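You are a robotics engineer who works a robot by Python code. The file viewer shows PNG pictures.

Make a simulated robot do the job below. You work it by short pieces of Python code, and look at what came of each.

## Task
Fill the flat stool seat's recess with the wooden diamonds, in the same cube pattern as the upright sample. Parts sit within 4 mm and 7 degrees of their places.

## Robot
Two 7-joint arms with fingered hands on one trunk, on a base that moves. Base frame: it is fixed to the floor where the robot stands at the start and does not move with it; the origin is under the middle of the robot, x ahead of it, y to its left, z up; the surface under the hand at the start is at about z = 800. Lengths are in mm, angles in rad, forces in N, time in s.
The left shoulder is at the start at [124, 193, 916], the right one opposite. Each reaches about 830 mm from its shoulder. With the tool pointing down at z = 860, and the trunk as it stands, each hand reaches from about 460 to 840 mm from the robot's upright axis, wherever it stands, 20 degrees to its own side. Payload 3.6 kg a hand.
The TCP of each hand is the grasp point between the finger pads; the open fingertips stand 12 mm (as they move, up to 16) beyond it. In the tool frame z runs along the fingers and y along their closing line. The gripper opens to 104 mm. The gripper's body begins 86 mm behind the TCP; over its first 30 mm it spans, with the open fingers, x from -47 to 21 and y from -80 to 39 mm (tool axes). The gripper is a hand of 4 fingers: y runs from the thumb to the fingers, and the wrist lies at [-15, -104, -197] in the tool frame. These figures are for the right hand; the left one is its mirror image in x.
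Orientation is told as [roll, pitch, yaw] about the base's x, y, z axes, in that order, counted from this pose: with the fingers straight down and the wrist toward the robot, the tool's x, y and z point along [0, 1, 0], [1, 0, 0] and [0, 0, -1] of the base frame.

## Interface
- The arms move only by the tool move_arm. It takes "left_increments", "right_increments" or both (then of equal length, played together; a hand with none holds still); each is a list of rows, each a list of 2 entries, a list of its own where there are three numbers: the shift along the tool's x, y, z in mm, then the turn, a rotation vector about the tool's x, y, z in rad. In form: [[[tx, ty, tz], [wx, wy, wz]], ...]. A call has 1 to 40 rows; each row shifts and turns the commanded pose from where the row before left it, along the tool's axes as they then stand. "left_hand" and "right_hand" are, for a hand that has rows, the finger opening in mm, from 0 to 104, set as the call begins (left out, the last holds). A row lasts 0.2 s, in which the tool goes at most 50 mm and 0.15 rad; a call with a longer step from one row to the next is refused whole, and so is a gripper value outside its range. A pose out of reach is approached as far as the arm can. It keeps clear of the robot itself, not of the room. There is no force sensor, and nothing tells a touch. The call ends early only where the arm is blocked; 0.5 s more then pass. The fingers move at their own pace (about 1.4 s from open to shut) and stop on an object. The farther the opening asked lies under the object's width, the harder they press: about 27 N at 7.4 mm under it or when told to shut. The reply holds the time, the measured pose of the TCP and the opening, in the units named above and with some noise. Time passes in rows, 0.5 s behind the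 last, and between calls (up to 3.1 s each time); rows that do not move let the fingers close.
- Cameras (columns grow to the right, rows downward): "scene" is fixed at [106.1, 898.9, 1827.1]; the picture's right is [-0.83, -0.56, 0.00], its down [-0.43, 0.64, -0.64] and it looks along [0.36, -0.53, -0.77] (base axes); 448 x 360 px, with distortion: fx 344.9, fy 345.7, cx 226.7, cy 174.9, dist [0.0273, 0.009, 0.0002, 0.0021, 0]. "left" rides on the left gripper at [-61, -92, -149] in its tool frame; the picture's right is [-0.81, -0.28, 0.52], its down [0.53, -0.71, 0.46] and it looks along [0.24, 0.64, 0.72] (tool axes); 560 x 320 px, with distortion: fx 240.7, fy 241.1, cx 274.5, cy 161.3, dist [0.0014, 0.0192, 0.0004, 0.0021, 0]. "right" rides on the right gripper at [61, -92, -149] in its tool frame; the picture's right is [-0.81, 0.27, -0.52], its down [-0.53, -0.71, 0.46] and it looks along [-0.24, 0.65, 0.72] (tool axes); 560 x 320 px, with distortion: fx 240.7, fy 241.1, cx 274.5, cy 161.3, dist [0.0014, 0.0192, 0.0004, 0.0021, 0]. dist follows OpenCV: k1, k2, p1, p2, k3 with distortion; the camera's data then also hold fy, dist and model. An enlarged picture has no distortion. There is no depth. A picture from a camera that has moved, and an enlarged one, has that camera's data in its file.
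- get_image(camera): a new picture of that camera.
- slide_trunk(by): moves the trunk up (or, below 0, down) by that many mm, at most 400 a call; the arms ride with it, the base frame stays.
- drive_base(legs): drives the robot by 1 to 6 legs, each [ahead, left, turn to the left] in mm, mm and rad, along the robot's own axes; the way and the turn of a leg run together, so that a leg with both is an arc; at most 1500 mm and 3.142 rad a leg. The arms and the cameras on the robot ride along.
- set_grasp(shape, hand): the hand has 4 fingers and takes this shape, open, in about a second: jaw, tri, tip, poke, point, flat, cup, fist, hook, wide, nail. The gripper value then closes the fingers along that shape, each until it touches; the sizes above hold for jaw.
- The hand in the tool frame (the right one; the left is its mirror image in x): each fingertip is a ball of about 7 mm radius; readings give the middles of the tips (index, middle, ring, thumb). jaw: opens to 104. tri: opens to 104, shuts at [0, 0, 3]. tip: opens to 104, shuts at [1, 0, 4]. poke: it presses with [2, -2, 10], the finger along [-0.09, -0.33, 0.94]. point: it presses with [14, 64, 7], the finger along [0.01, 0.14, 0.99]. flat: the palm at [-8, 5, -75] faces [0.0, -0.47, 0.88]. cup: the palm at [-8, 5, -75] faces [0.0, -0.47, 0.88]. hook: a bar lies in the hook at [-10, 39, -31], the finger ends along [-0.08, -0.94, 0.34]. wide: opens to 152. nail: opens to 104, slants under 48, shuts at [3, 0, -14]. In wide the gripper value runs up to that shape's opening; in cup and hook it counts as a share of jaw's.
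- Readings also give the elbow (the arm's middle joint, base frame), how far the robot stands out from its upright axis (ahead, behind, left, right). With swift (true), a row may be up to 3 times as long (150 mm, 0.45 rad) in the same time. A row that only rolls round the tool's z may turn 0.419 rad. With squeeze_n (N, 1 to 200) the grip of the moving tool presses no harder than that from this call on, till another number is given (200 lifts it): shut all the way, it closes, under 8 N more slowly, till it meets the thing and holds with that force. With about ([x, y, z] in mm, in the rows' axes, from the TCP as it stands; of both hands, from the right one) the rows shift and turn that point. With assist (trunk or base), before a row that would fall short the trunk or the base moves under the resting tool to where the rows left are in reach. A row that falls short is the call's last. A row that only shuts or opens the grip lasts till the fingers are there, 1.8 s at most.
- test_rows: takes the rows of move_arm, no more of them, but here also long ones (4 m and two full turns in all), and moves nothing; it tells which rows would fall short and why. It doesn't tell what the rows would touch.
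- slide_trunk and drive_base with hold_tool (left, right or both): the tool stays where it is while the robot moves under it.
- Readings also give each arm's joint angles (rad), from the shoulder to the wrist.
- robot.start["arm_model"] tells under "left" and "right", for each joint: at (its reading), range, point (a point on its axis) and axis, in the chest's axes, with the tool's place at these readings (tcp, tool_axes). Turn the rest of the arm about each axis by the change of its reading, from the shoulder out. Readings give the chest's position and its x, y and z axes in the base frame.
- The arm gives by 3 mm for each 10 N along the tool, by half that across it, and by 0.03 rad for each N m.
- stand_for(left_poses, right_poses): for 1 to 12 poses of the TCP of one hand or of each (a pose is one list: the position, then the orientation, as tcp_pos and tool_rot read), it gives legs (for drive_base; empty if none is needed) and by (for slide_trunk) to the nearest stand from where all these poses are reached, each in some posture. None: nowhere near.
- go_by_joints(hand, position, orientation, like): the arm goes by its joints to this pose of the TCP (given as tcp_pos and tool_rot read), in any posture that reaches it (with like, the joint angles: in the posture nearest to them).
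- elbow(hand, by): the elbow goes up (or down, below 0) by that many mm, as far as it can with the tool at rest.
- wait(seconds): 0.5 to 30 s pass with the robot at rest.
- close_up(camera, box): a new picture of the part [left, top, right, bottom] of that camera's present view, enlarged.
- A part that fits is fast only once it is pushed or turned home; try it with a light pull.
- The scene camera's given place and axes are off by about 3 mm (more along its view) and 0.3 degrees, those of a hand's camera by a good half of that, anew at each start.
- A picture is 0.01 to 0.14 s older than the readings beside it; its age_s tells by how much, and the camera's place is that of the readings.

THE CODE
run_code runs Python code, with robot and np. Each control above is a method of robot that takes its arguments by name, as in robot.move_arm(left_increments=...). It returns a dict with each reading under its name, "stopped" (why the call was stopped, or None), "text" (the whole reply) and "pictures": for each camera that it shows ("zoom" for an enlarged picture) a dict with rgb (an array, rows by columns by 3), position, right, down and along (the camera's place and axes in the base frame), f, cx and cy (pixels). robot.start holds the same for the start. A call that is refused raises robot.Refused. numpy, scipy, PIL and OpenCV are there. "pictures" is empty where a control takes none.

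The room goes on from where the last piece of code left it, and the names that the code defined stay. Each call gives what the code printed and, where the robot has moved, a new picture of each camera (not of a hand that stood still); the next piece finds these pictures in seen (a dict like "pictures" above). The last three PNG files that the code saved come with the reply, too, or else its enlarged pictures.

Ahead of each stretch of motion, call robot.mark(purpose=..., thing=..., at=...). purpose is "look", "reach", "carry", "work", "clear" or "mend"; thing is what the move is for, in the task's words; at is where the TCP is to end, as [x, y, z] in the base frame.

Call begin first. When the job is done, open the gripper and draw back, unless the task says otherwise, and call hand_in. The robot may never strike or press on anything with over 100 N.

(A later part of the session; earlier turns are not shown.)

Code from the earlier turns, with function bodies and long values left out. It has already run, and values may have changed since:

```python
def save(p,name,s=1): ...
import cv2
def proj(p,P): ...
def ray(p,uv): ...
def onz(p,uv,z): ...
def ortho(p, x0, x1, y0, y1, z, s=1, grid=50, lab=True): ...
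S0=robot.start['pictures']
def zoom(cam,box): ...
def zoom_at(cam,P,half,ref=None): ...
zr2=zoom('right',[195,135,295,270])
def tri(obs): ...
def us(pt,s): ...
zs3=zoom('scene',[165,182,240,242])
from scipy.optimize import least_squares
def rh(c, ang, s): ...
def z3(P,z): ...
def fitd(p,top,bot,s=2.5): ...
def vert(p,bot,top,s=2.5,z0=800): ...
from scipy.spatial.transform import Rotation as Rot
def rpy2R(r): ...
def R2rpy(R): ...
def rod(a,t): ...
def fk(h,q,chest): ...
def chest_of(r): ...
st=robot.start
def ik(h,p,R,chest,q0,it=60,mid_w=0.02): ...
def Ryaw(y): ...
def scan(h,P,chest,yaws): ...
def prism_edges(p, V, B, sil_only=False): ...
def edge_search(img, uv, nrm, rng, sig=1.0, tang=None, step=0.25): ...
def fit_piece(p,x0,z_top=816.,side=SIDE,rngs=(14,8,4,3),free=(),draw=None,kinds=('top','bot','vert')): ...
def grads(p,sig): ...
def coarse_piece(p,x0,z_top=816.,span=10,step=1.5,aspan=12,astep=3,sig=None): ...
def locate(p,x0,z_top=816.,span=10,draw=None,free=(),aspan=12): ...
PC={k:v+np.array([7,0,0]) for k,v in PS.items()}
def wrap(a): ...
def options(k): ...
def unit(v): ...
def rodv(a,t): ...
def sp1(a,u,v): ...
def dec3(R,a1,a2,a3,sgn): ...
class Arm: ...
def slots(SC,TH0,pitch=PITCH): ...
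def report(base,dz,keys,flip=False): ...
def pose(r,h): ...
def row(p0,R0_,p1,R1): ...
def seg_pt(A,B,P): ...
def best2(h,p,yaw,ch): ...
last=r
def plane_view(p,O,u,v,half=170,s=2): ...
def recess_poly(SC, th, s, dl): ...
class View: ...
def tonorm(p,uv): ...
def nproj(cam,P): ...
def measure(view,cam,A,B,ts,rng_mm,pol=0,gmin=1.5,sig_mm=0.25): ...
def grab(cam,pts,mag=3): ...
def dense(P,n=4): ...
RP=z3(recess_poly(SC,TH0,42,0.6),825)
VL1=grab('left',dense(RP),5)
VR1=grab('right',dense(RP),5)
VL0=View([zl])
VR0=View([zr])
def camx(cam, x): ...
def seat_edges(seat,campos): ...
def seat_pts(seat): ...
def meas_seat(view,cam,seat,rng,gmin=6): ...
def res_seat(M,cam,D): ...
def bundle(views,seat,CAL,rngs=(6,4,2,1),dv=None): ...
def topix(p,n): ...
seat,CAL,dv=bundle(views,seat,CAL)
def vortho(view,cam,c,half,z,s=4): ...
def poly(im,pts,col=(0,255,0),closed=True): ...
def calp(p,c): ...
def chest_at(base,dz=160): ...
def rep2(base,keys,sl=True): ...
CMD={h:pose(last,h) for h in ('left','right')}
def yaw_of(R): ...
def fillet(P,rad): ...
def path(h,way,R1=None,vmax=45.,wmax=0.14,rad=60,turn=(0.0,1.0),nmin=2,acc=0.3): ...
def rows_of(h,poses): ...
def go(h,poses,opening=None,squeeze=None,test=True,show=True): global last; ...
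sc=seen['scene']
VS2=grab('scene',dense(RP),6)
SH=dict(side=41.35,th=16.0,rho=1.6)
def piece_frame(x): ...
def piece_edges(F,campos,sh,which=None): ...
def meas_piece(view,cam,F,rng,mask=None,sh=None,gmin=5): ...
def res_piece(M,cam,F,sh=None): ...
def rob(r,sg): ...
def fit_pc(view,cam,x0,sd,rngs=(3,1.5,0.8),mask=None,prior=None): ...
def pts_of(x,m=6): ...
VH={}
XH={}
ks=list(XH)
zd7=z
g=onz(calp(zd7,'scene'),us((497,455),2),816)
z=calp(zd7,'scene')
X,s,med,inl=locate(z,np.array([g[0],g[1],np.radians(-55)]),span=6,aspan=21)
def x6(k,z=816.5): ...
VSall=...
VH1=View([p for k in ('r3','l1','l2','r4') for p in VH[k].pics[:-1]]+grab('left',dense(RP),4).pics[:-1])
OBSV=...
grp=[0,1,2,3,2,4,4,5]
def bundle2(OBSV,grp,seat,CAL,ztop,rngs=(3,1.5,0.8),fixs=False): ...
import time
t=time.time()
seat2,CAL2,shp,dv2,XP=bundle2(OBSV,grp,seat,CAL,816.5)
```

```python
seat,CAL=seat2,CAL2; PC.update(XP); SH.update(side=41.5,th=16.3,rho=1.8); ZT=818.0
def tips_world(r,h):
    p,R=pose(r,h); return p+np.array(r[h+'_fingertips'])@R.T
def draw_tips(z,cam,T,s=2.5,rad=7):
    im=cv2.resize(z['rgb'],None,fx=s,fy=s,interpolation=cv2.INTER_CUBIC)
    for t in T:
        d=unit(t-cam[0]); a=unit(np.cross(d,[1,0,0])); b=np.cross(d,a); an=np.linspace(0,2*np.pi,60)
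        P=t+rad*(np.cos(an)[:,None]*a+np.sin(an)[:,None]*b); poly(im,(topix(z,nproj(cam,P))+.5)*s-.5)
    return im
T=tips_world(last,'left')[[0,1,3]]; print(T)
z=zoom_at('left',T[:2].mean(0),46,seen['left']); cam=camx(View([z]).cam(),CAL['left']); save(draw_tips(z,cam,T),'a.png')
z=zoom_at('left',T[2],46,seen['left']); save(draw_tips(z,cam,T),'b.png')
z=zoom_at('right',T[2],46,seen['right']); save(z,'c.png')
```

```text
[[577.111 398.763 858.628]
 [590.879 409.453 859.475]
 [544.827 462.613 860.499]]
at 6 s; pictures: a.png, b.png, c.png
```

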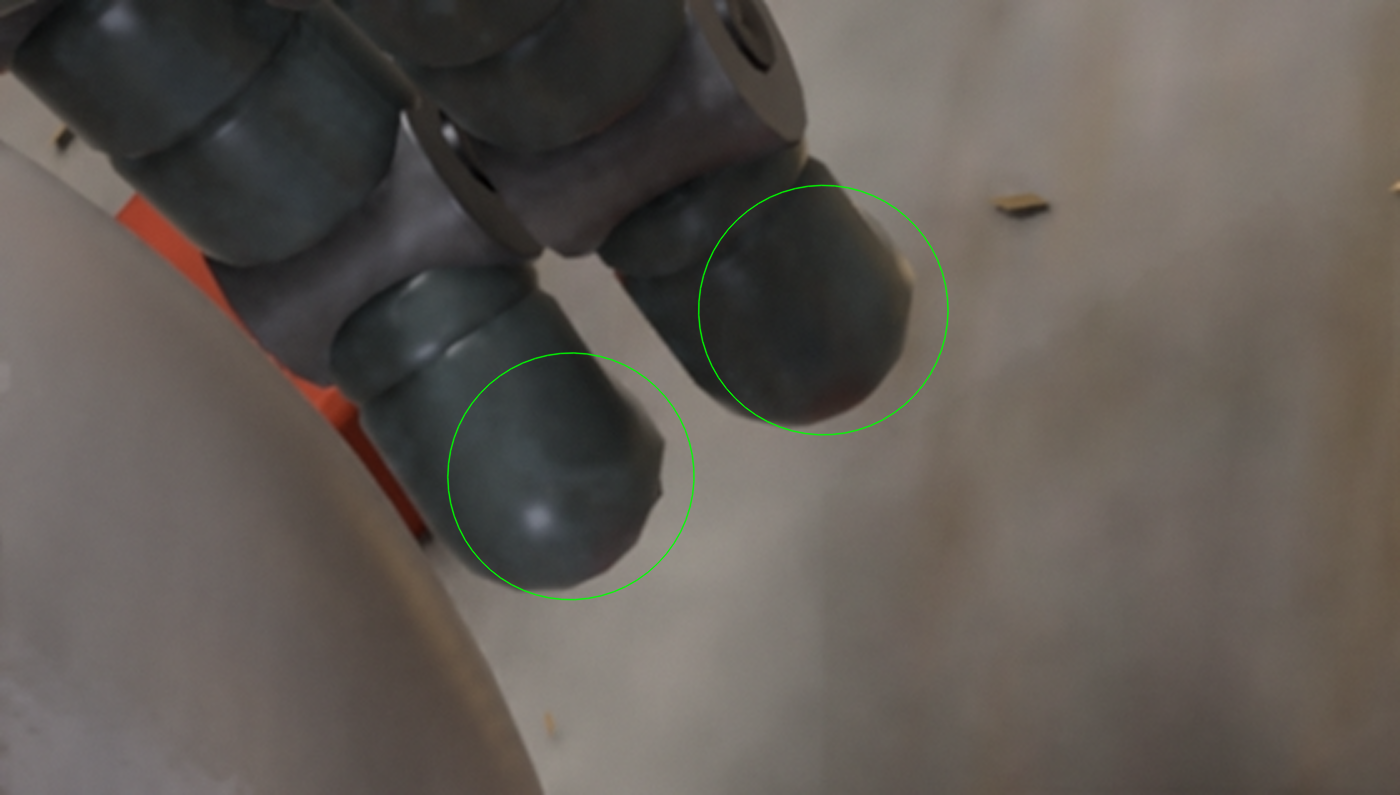

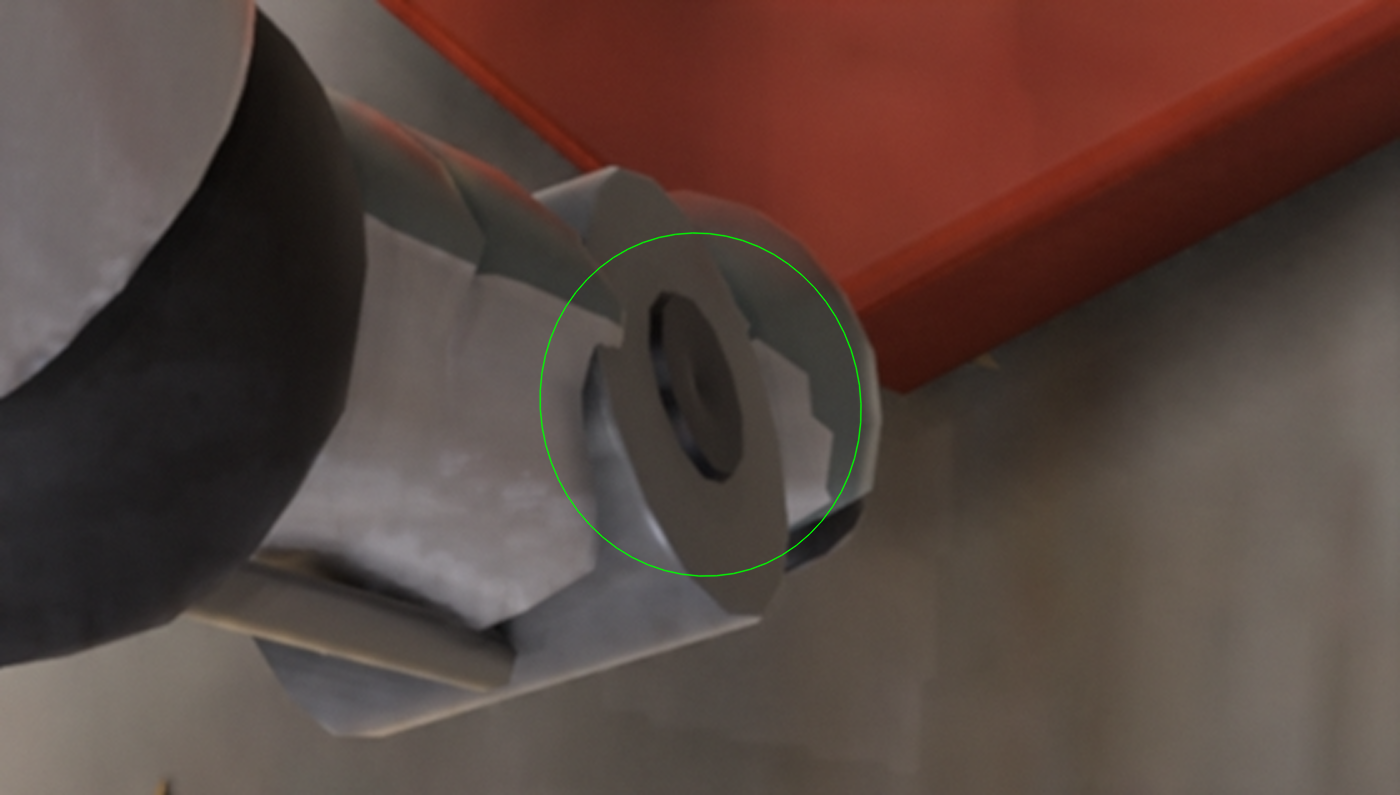

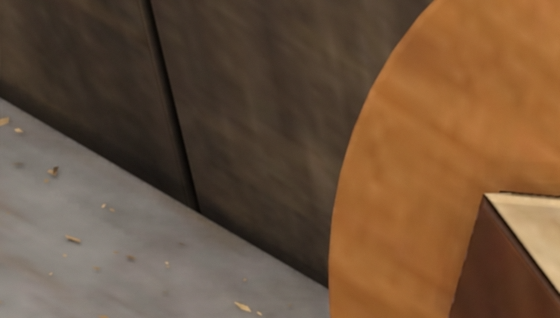

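```python
def mount_of(r,h,pic):
    p,R=pose(r,h); v=View([pic]); return R.T@(v.pos-p),R.T@v.R
for r_,pic in ((st,S0['left']),(last,seen['left']),(last,VH['r3'].pics[-1]),(last,VH['r3'].pics[0])):
    m=mount_of(r_,'left',pic); print(m[0],Rot.from_matrix(m[1]).as_rotvec())
MOUNT={}
ms=[mount_of(st,'left',S0['left']),mount_of(last,'left',seen['left'])]
MOUNT['left']=(np.mean([m[0] for m in ms],0),Rot.from_matrix([m[1] for m in ms]).mean().as_matrix())
MOUNT['right']=mount_of(st,'right',S0['right']); print(MOUNT['right'][0])
def tool_of(view,h):
    R=view.R@MOUNT[h][1].T; return view.pos-R@MOUNT[h][0],R
def grasp_pose(x,chir,dz=1.5,near=None):
    n=x[3]-chir*np.radians(60)
    if near is not None: n=near+(n-near+np.pi/2)%np.pi-np.pi/2
    R=Ryaw(n); return np.array([x[0],x[1],x[2]+dz])+R[:,0]*4.5*chir,R
def corrected(h,view,p,R):
    """command that brings the measured tool to p,R, given the present offset between command and measurement"""
    pm,Rm=tool_of(view,h); pc,Rc=CMD[h]
    return p+(pc-pm),Ryaw(yaw_of(R)+wrap(yaw_of(Rc)-yaw_of(Rm)))
v=VH['r3']; cam=camx(v.cam(),CAL['left'])
x,info,sd,M=fit_pc(v,cam,x6('r3',ZT),[5,5,.5,.1,.002,.002]); print(x,info)
p,R=grasp_pose(x,+1,near=yaw_of(CMD['left'][1])); pc,Rc=corrected('left',v,p,R); print(p,pc)
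robot.mark(purpose='reach',thing='red wooden diamond',at=p.tolist())
r=go('left',path('left',[[pc[0],pc[1],pc[2]+22],pc],Rc,vmax=16,rad=12,turn=(0,0.6)))
r=go('left',[CMD['left']],opening=0,squeeze=8); print(r['left_fingertips'])
z=zoom('left',[225,135,335,280]); save(z,'a.png',2.5)
```

```text
[ -60.26  -90.86 -149.06] [-0.581 -0.842 -2.486]
[ -60.323  -90.979 -150.22 ] [-0.581 -0.842 -2.488]
[ -60.323  -90.979 -150.22 ] [-0.581 -0.842 -2.488]
[ -60.323  -90.979 -150.22 ] [-0.581 -0.842 -2.488]
[  60.19   -90.789 -150.512]
[564.46  435.041 817.92    0.082   0.     -0.   ] {'T0': '12/13', 'B1': '19/19', 'V1': '1/2', 'T2': '19/19', 'V2': '4/4', 'T3': '19/19'}
[568.159 437.604 819.42 ] [569.346 438.383 817.887]
left t 7.8 n 4 tcp [569.1 437.8 819.9] err [-0.25 -0.58  2.01] rot err [ 1.9  2.5 -2.7] w 55.0 stop None
left t 9.2 n 1 tcp [569.  437.7 819.7] err [-0.35 -0.68  1.81] rot err [ 0.8  4.2 -2.7] w 31.5 stop None
[[-8.9, 22.1, 3.7], [8.9, 21.9, 4.2], [25.4, -6.5, -57.1], [-0.2, -25.0, 3.2]]
at 9 s; pictures: scene, left, a.png
```

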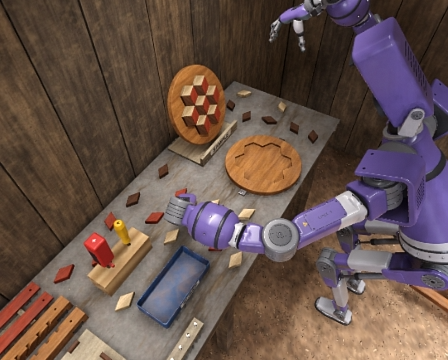

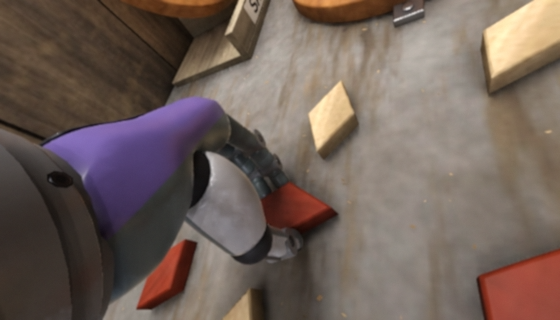

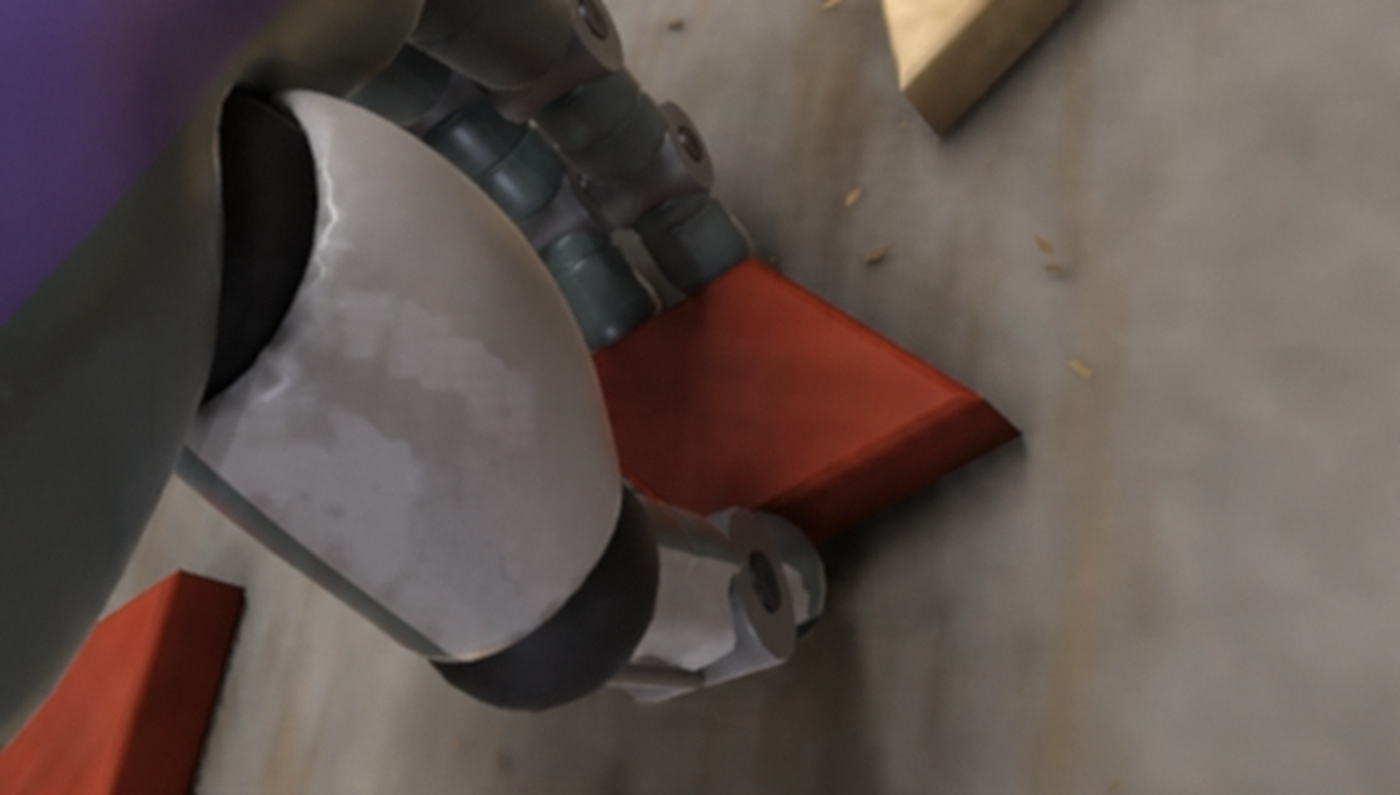

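```python
pl=np.array([(285,90),(400,125),(500,200),(565,290),(600,370),(622,478),(700,513),(745,503),(790,518),(826,560),(830,600),(790,660),(640,700),(520,714),(440,667),(180,470),(-400,470),(-400,90)],float)
THUMB=tonorm(z,us(pl,2.5))
def handmask(h,cam,poly_=None,margin=0.008):
    Q=(THUMB if poly_ is None else poly_).copy()
    if h=='right': Q[:,0]*=-1
    Q=(Q*1000).astype(np.float32)
    def m(P):
        n=nproj(cam,P)*1000
        return np.array([cv2.pointPolygonTest(Q,(float(a),float(b)),True)<-margin*1000 for a,b in n],bool)
    return m
def show_fit(view,cam,xs,pic=None,s=2.5,extra=None,M=None):
    z=pic or view.pics[0]; im=cv2.resize(z['rgb'],None,fx=s,fy=s,interpolation=cv2.INTER_CUBIC); px=lambda P:(topix(z,nproj(cam,np.array(P)))+.5)*s-.5
    for x in xs:
        for k,(A,B) in piece_edges(piece_frame(x),cam[0],SH).items(): poly(im,px([A,B]),closed=False)
    if extra is not None:
        for P,col in extra: poly(im,px(P),col)
    return im
vg=grab('left',pts_of(x),6); cam=camx(vg.cam(),CAL['left'])
p=calp(vg.pics[-1],'left')
xg,info,sd,M=fit_pc(vg,cam,x,[3,3,.5,.1,.03,.03],mask=handmask('left',cam)); print(xg,info,sd)
xg2,info,sd,M=fit_pc(vg,cam,xg,[3,3,5,.1,.002,.002],mask=handmask('left',cam),prior=x); print(xg2,info,sd)
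save(show_fit(vg,cam,[xg],z),'a.png')
def to_cam(x,cam):
    o,R=piece_frame(x); return cam[1].T@(o-cam[0]),cam[1].T@R
def from_cam(G,cam,near=None):
    o=cam[0]+cam[1]@G[0]; R=cam[1]@G[1]; zz=R[:,2]; rv=np.cross([0,0,1],zz); Rz=Rot.from_rotvec(rv).as_matrix().T@R
    return np.r_[o,np.arctan2(Rz[1,0],Rz[0,0]),rv[:2]]
def in_tool(x,view,h):
    p,R=tool_of(view,h); o,Rp=piece_frame(x); return R.T@(o-p),R.T@Rp
print(in_tool(xg,vg,'left')[0], tool_of(vg,'left')[0])
# the other diamonds seen from here, as a check of the height
for k in ('l1','l2'):
    v_=grab('left',pts_of(x6(k,ZT)),6); print(k,PC[k],fit_pc(v_,cam,x6(k,ZT),[5,5,3,.1,.002,.002])[:2])
```

```text
[565.07  435.966 817.35    0.07    0.014   0.032] {'B1': '14/14', 'T2': '19/19', 'V2': '4/4', 'T3': '8/13'} [0.181 0.15  0.435 0.004 0.014 0.014]
[565.554 435.551 815.611   0.072  -0.      0.   ] {'B1': '15/15', 'T2': '19/19', 'V2': '4/4', 'T3': '12/13'} [0.168 0.143 0.378 0.003 0.002 0.002]
[-4.563 -0.839  0.571] [569.301 437.872 817.913]
l1 [541.822 353.055   1.416] (array([543.383, 353.139, 815.83 ,   1.424,   0.   ,  -0.001]), {'B0': '19/19', 'V0': '4/4', 'B1': '4/19', 'T2': '19/19', 'V2': '4/4', 'T3': '15/19'})
l2 [424.674 312.989   1.074] (array([423.317, 312.021, 816.726,   1.074,   0.   ,   0.   ]), {'B0': '16/16', 'T2': '12/12', 'B3': '15/16', 'V3': '3/3'})
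at 9 s; pictures: a.png
```

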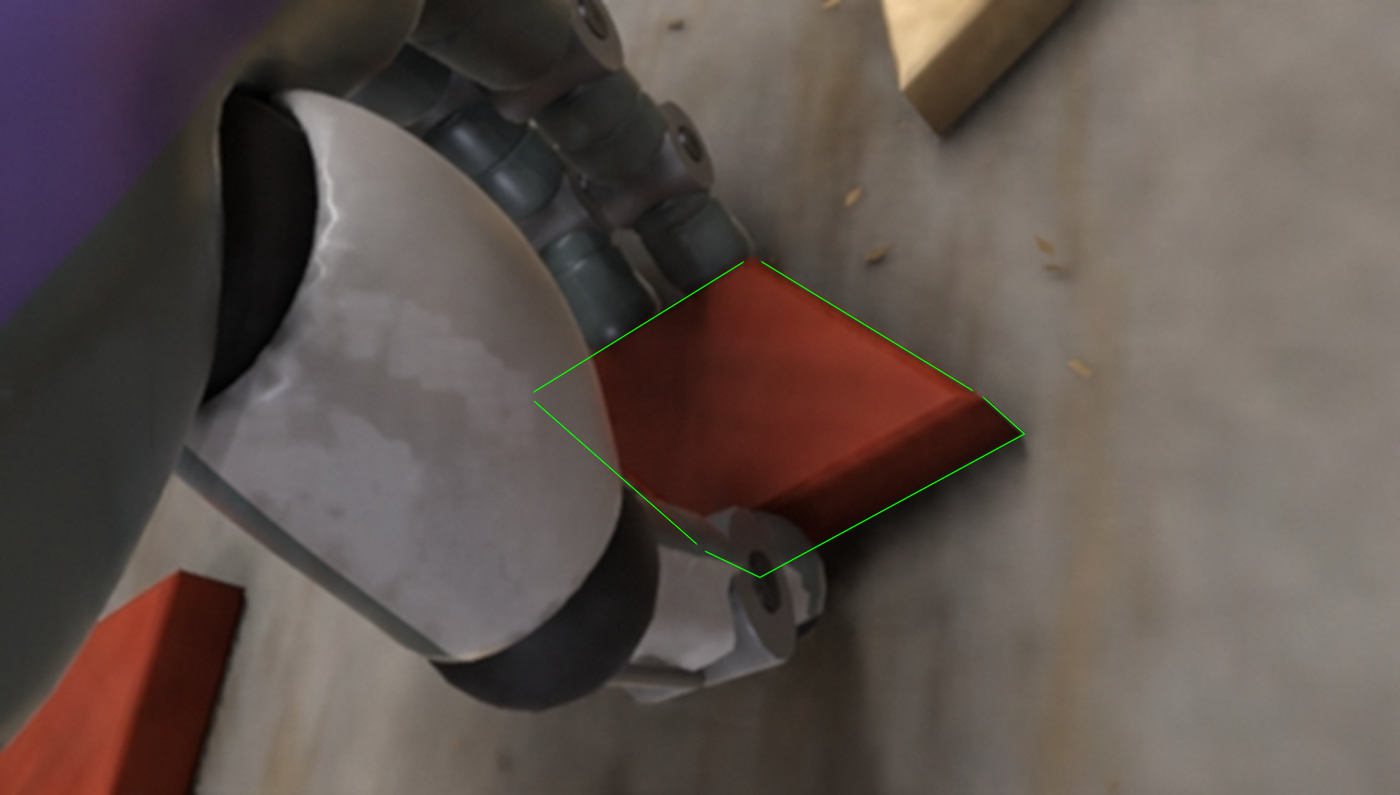

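```python
HAND=tonorm(seen['left'],np.array([(-200,125),(0,123),(45,141),(70,131),(130,117),(170,101),(200,94),(220,98),(232,115),(250,124),(264,133),(270,146),(282,158),(292,182),(275,197),(265,200),(269,224),(285,226),(301,231),(305,248),(297,262),(270,266),(240,266),(187,219),(172,242),(152,267),(122,297),(107,322),(-200,322)],float))
SL=slots(seat[:2],seat[3],seat[4]); ZTOP=seat[2]-8.3+SH['th']; print(ZTOP)
def tool_for(G_tool,x):
    """level tool pose that puts the held piece (pose in the tool frame) at x"""
    o,Rp=G_tool; a=np.arctan2(*(Ryaw(0)@Rp)[[1,0],0]); return x[3]-a,o
def place_pose(Gt,c,ang,ztop,near):
    o,Rp=Gt; a=np.arctan2(*(Ryaw(0)@Rp)[[1,0],0]); n=ang-a; n=near+(n-near+np.pi/2)%np.pi-np.pi/2
    R=Ryaw(n); return np.r_[c[:2],ztop]-R@o,R
Gt=in_tool(xg2,vg,'left'); Gc=to_cam(xg2,cam); print(Gt[0])
inw=unit(seat[:2]-SL['R7'][:2])
p,R=place_pose(Gt,SL['R7'][:2]+1.5*inw,SL['R7'][2],seat[2]+6+SH['th'],np.radians(-88))
robot.mark(purpose='carry',thing='red wooden diamond',at=[p[0],p[1],ZTOP+4])
p0=CMD['left'][0]
r=go('left',path('left',[[p0[0],p0[1],885],[p[0],p[1],885],p],R,rad=45,turn=(0.08,0.9)))
print(r['left_fingertips'],r['left_joint angles'],r['left_elbow'])
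```

```text
833.5369993813026
[-4.399 -0.219  2.308]
left t 12.7 n 15 tcp [430.3  22.1 851.7] err [-0.48 -1.1   1.55] rot err [0.9 1.1 1.9] w 29.3 stop None
[[-8.6, 20.4, 4.6], [8.7, 20.9, 4.5], [25.2, -4.7, -64.5], [-0.2, -25.0, 3.2]] [1.81, 0.759, -1.25, 2.054, 1.56, -1.131, -0.302] [320.0, 386.6, 1003.3]
at 13 s; pictures: scene, left
```

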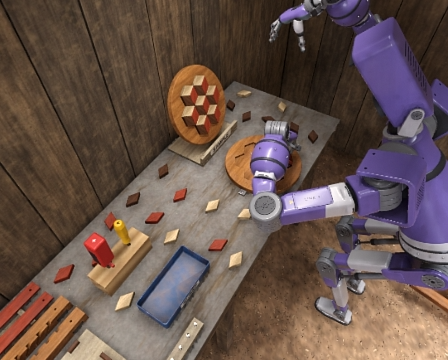

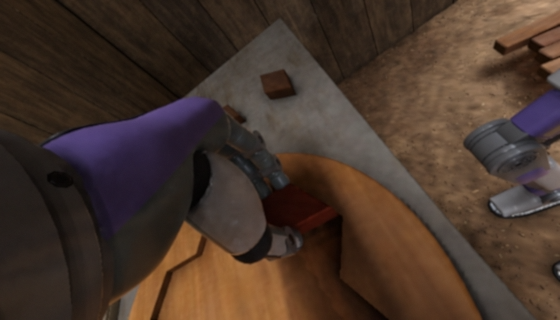

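```python
def occluded(P,campos,xs,grow=0.6):
    P=np.atleast_2d(P); occ=np.zeros(len(P),bool)
    for x in xs:
        o,R=piece_frame(x); a=(P-o)@R; c=R.T@(campos-o); d=c-a
        V=rh([0,0],0,SH['side']); e=unit(np.roll(V,-1,0)-V); N=np.r_[np.c_[e[:,1],-e[:,0],np.zeros(4)],[[0,0,1],[0,0,-1]]]
        b=np.r_[(N[:4,:2]*V).sum(1)+grow,grow,SH['th']]
        num=b-a@N.T; den=d@N.T; t=num/np.where(np.abs(den)<1e-9,1e-9,den)
        t0=np.max(np.where(den<0,t,0),1); t1=np.min(np.where(den>0,t,1),1); L=np.linalg.norm(d,axis=1)
        occ|=(t1-t0)*L>1e-6
    return occ
def meas_seat2(view,cam,rng,mask,gmin=5):
    D=seat_pts(seat); M=[]
    for k,i,j,pol in seat_edges(seat,cam[0]):
        A,B=D[k][i],D[k][j]; ts=np.linspace(.08,.92,14); P=A+ts[:,None]*(B-A)
        ts=ts[mask(P)&((P-cam[0])@cam[1][:,2]>30)]
        if not len(ts): continue
        ts,n,nr,G,dep=measure(view,cam,A,B,ts,rng,pol,gmin)
        if len(ts): M.append((k,i,j,ts,n,nr,dep))
    return M
def cam_prior(view,h,r=None):
    """mean of the picture's own pose and of the arm reading, with the mounting correction"""
    r=r or last; p,R=pose(r,h); p2,R2=tool_of(view,h); Rm=Rot.from_matrix([R,R2]).mean().as_matrix(); pm=(p+p2)/2
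    return camx((pm+Rm@MOUNT[h][0],Rm@MOUNT[h][1]),CAL[h])
def camw(cam,x,c):  # world shift, and world turn about the point c
    R=Rot.from_rotvec(x[3:6]).as_matrix(); return c+R@(cam[0]-c)+x[:3],R@cam[1]
def locate_cam(view,h,occl,rngs=(3,1.5,0.8),held_c=None):
    cam0=cam_prior(view,h); c=tool_of(view,h)[0]; x=np.zeros(6); D=seat_pts(seat)
    for rng in rngs:
        cam=camw(cam0,x,c); hm=handmask(h,cam,HAND,0.015)
        xs=list(occl)+([from_cam(held_c,cam)] if held_c is not None else [])
        M=meas_seat2(view,cam,rng,lambda P:hm(P)&~occluded(P,cam[0],xs,rng+0.3))
        f=lambda y:np.r_[rob(res_seat(M,camw(cam0,y,c),D),max(0.1,rng/6)),y/np.r_[1.2,1.2,1.0,.003,.003,.004]]
        s=least_squares(f,x,x_scale=[1,1,1,.005,.005,.005]); x=s.x
    cam=camw(cam0,x,c); r=res_seat(M,cam,D); sd=np.sqrt(np.diag(np.linalg.inv(s.jac.T@s.jac)))
    print('cam corr',x[:3].round(2),(x[3:]*1000).round(1),'sd',sd[:3].round(2),'n',len(r),'inl',(np.abs(r)<.25).sum(),[m[0]+str(m[1]) for m in M])
    return cam
cam0=cam_prior(View([seen['left']]),'left'); xh=from_cam(Gc,cam0)
vp=grab('left',np.r_[pts_of(xh),dense(RP)],4); vp=View(vp.pics+grab('left',pts_of(xh),6).pics[:-1])
cam=locate_cam(vp,'left',[],held_c=Gc)
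xh=from_cam(Gc,cam); print('as gripped',xh)
xh2,info,sd,M=fit_pc(vp,cam,xh,[2,2,2,.05,.1,.1],mask=handmask('left',cam)); print(xh2,info,sd)
z=zoom('left',[235,150,375,290]); save(show_fit(vp,cam,[xh2],z,extra=[(seat_pts(seat)['T'],(0,255,255))]),'a.png'); save(np.clip(z['rgb']*2.0,0,255).astype(np.uint8),'b.png',2.5)
```

```text
cam corr [-0.62  0.35  0.53] [-2.2 -4.5 -0.8] sd [0.11 0.11 0.42] n 91 inl 82 ['T8', 'T9', 'T14', 'F14', 'T15', 'F15', 'T16', 'F16']
as gripped [425.382  23.406 849.913  -0.476  -0.003  -0.006]
[425.504  23.217 849.323  -0.463   0.035  -0.046] {'B1': '14/14', 'T2': '17/19', 'V2': '4/4', 'T3': '7/13'} [0.103 0.284 0.755 0.005 0.021 0.016]
at 13 s; pictures: a.png, b.png
```

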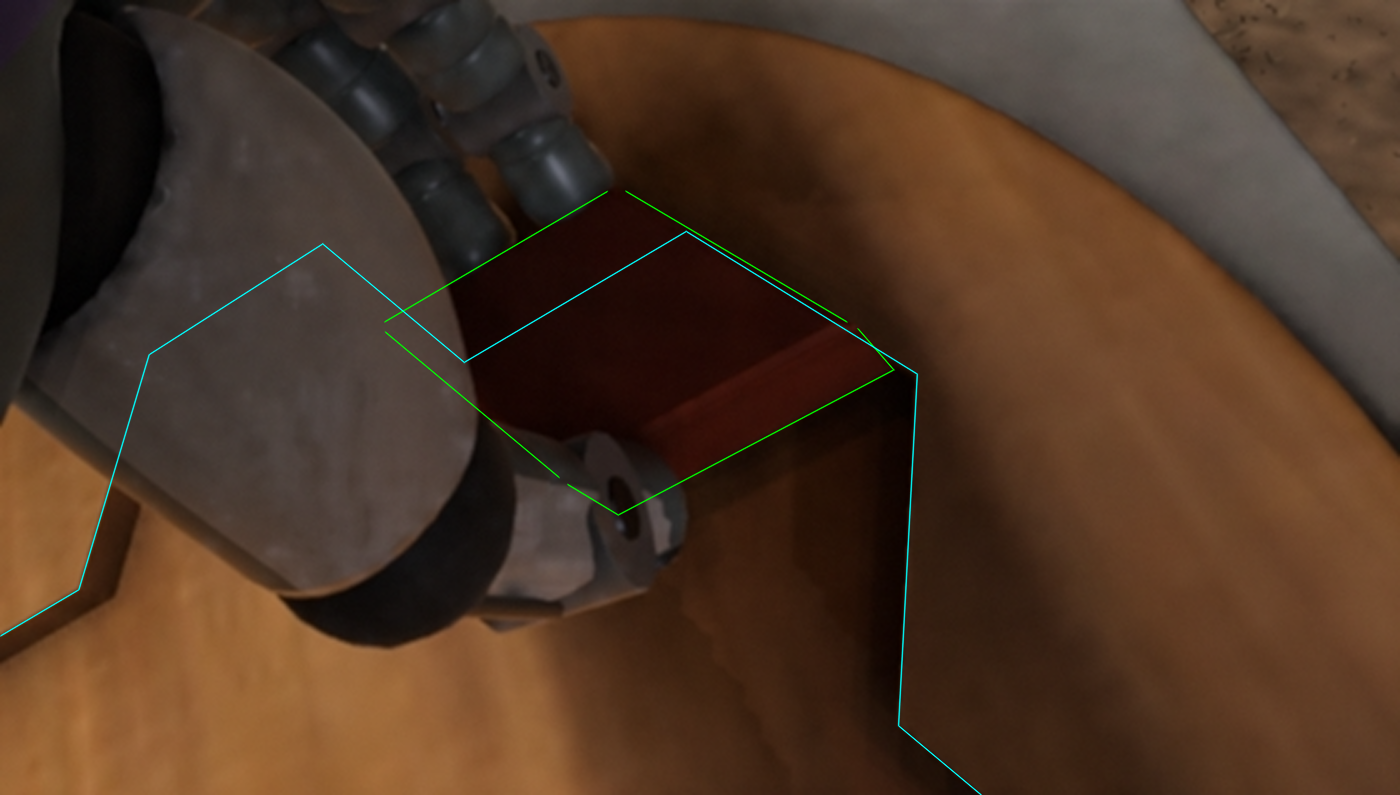

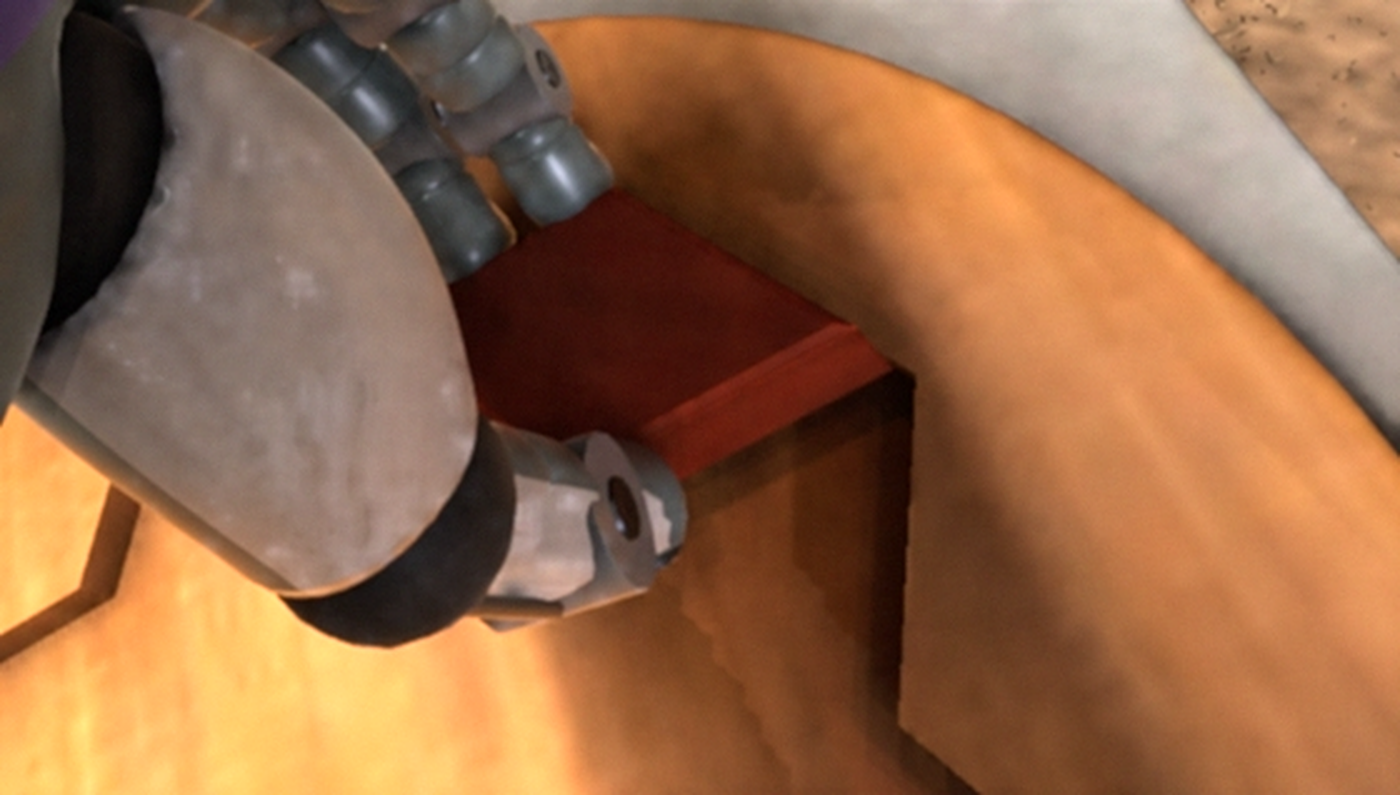

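```python
def bottom_c(x): o,R=piece_frame(x); return o-R[:,2]*SH['th']
def true_tool(cam,h):
    R=cam[1]@Rot.from_rotvec(CAL[h][3:]).as_matrix().T; pos=cam[0]-R@CAL[h][:3]; Rt=R@MOUNT[h][1].T
    return pos-Rt@MOUNT[h][0],Rt
def cmd_for(h,cam,xh,c,ang,ztop):
    """command that moves the held piece (seen at xh) so that its bottom centre is at c"""
    pt,Rt=true_tool(cam,h); da=(ang-xh[3]+np.pi/2)%np.pi-np.pi/2; Rz=Rot.from_euler('z',da).as_matrix()
    b=bottom_c(xh); pn=np.r_[c[:2],ztop-SH['th']]-Rz@(b-pt)
    return CMD[h][0]+(pn-pt),Rz@CMD[h][1]
print(SL['R7'],bottom_c(xh2),true_tool(cam,'left')[0],CMD['left'][0])
c=SL['R7']; inw=np.array([np.cos(np.radians(60)+seat[3]),np.sin(np.radians(60)+seat[3])])
pa,Ra=cmd_for('left',cam,xh2,c[:2]+1.5*inw,c[2],ZTOP+11)
pb,Rb=cmd_for('left',cam,xh2,c[:2]+1.3*inw,c[2],ZTOP+5)
pc,Rc=cmd_for('left',cam,xh2,c[:2]-0.5*inw,c[2],ZTOP+1.6)
print(pa,pb,pc)
r=go('left',[(pa,Ra),(pb,Rb),((pb+pc)/2-[0,0,1.0],Rc),(pc,Rc)]); print(r['left_fingertips'])
z1=zoom('left',[235,150,375,290])
robot.mark(purpose='clear',thing='red wooden diamond',at=(pc+[0,0,40]).tolist())
r=go('left',[CMD['left']],opening=48); print(r['left_fingertips'])
z2=zoom('left',[235,150,375,290])
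def bright(z,g=0.6): return (255*(z['rgb']/255.)**g).astype(np.uint8)
save(bright(z1),'a.png',2); save(bright(z2),'b.png',2)
```

```text
[425.209  22.221  -0.477] [426.252  23.786 833.051] [429.775  23.442 852.243] [430.775  23.197 850.145]
[430.416  22.915 845.332] [430.324  22.737 839.332] [429.497  21.139 835.932]
left t 14.0 n 4 tcp [430.2  21.1 837.8] err [ 0.7  -0.04  1.87] rot err [ 1.1 -2.   1.9] w 29.4 stop None
[[-8.6, 20.4, 4.6], [8.7, 20.9, 4.5], [24.9, -4.7, -64.9], [0.4, -25.7, 3.9]]
left t 15.3 n 1 tcp [430.2  20.6 837.5] err [ 0.7  -0.54  1.57] rot err [-0.9 -2.   1.9] w 48.0 stop None
[[-8.1, 32.5, 3.6], [9.3, 31.8, 4.5], [25.4, -7.0, -57.0], [-0.5, -31.4, 3.9]]
at 15 s; pictures: scene, left, a.png, b.png
```

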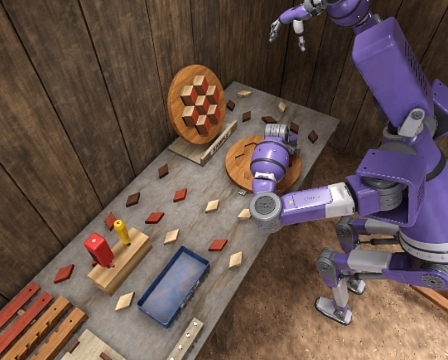

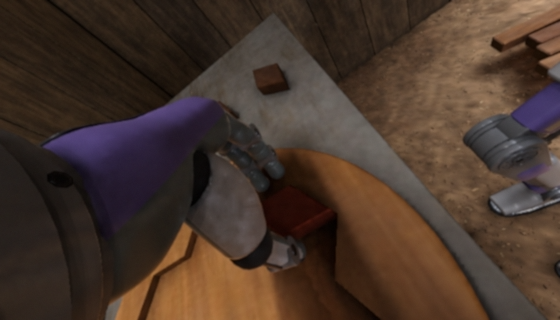

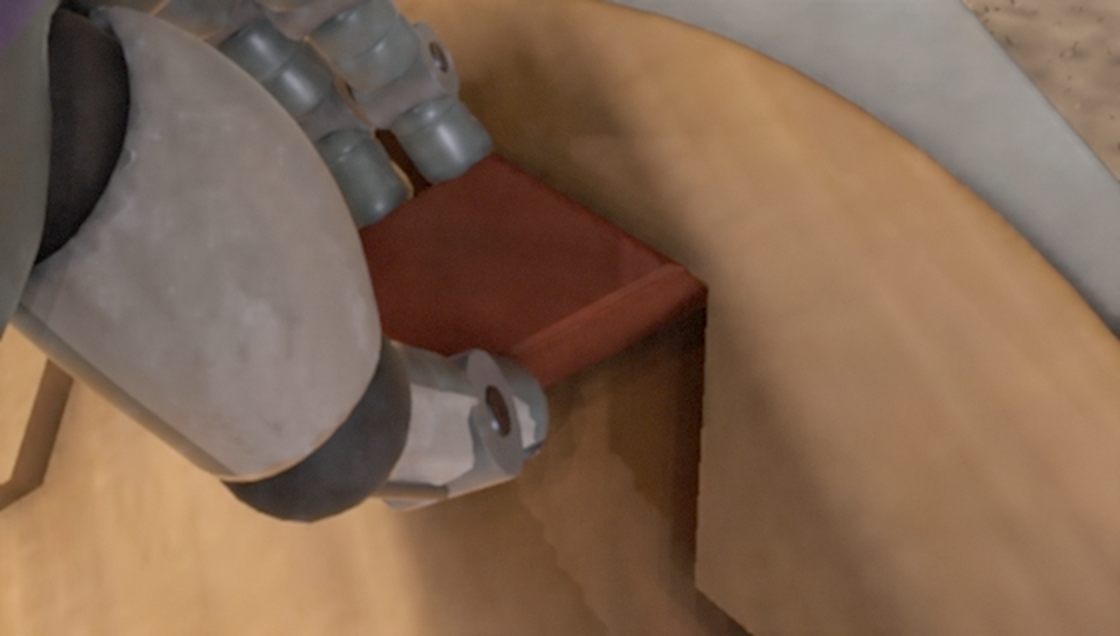

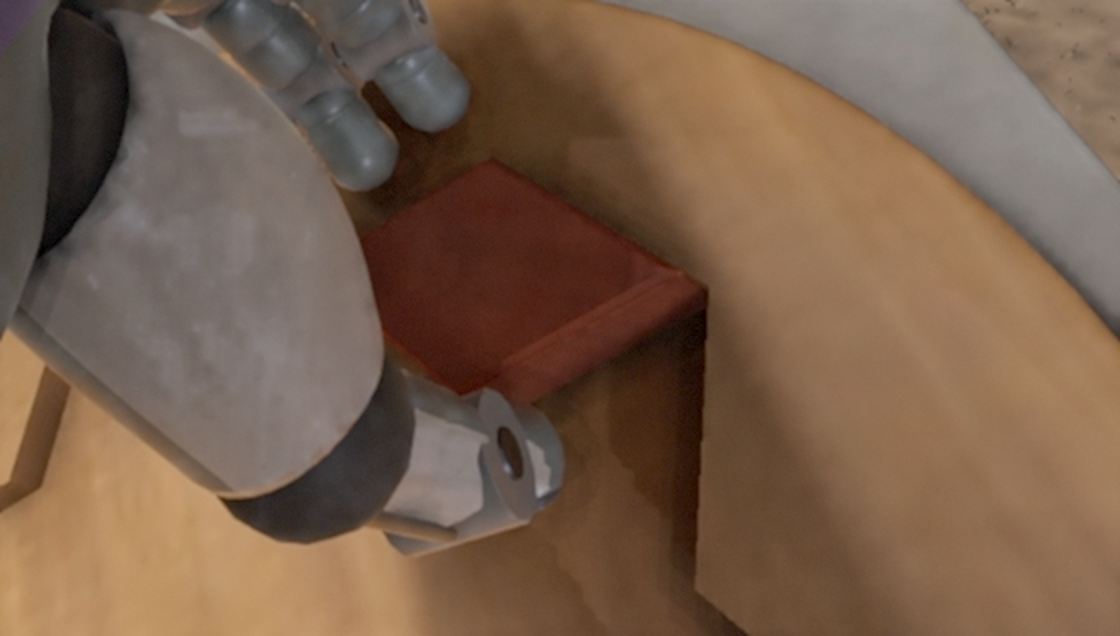

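```python
PLACED={}
def slot6(s): return np.array([SL[s][0],SL[s][1],ZTOP,SL[s][2],0,0])
def seat_view(h,xs,mag=4):
    v=grab(h,np.r_[dense(RP)],mag); ex=[p for x in xs for p in grab(h,pts_of(x),6).pics[:-1]]
    return View(v.pics+ex)
def check(h,s,view=None,show=None):
    x0=slot6(s); v=view or seat_view(h,[x0]); others=[x for k,x in PLACED.items() if k!=s]
    cam=locate_cam(v,h,others+[x0]); hm=handmask(h,cam,HAND+[0.02,0.01],0.01)
    D=seat_pts(seat)
    def mask(P): return hm(P)&~occluded(P,cam[0],others,0.3)&~rim_hidden(P,cam[0])
    x,info,sd,M=fit_pc(v,cam,x0,[2,2,.15,.05,.002,.002],mask=mask,rngs=(2.5,1.2,0.7))
    print(s,'off',(x-x0)[:3].round(2),'deg',np.degrees(x[3]-x0[3]).round(2),info,'sd',sd[:2].round(2))
    if show: 
        z=zoom_at(h,x0[:3],60,v.pics[-1]); z['rgb']=bright(z); save(show_fit(v,cam,[x],z,2,extra=[(D['T'],(0,255,255))]),show)
    return x
def rim_hidden(P,campos):
    P=np.atleast_2d(P); t=(seat[2]-P[:,2])/(campos[2]-P[:,2]); Q=P+t[:,None]*(campos-P); pol=recess_poly(seat[:2],seat[3],seat[4],seat[5]).astype(np.float32)
    return np.array([(tt>0) and cv2.pointPolygonTest(pol,(float(q[0]),float(q[1])),True)<0.7 for q,tt in zip(Q,t)],bool)
PLACED['R7']=check('left','R7',show='a.png')
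def to_hover(h,k,chir,near,thing,via=(),ztr=885,opening=54,dzh=36):
    p,R=grasp_pose(x6(k,ZT),chir,near=np.radians(near)); p0=CMD[h][0]
    robot.mark(purpose='reach',thing=thing,at=p.tolist())
    return go(h,path(h,[[p0[0],p0[1],max(ztr,p0[2]+1)]]+list(via)+[[p[0],p[1],ztr],[p[0],p[1],ZT+dzh]],R,rad=45,turn=(0.08,0.92)),opening=opening)
r=to_hover('left','r4',+1,3,'red wooden diamond')
z=zoom('scene',[222,130,305,196]); save(z,'b.png',2.5)
```

```text
cam corr [-0.12 -0.5   0.38] [-2.1 -4.  -1. ] sd [0.14 0.1  0.39] n 90 inl 77 ['T8', 'T9', 'T14', 'F14', 'T15', 'F15', 'T16', 'F16']
R7 off [ 0.6  -0.63  0.  ] deg -0.15 {'B1': '10/11', 'T2': '16/17', 'V2': '0/2'} sd [0.07 0.13]
left t 19.4 n 18 tcp [435.4 470.6 854.1] err [-1.34 -1.56  0.1 ] rot err [-2.2  3.9  1.2] w 53.1 stop None
at 19 s; pictures: scene, left, a.png, b.png
```

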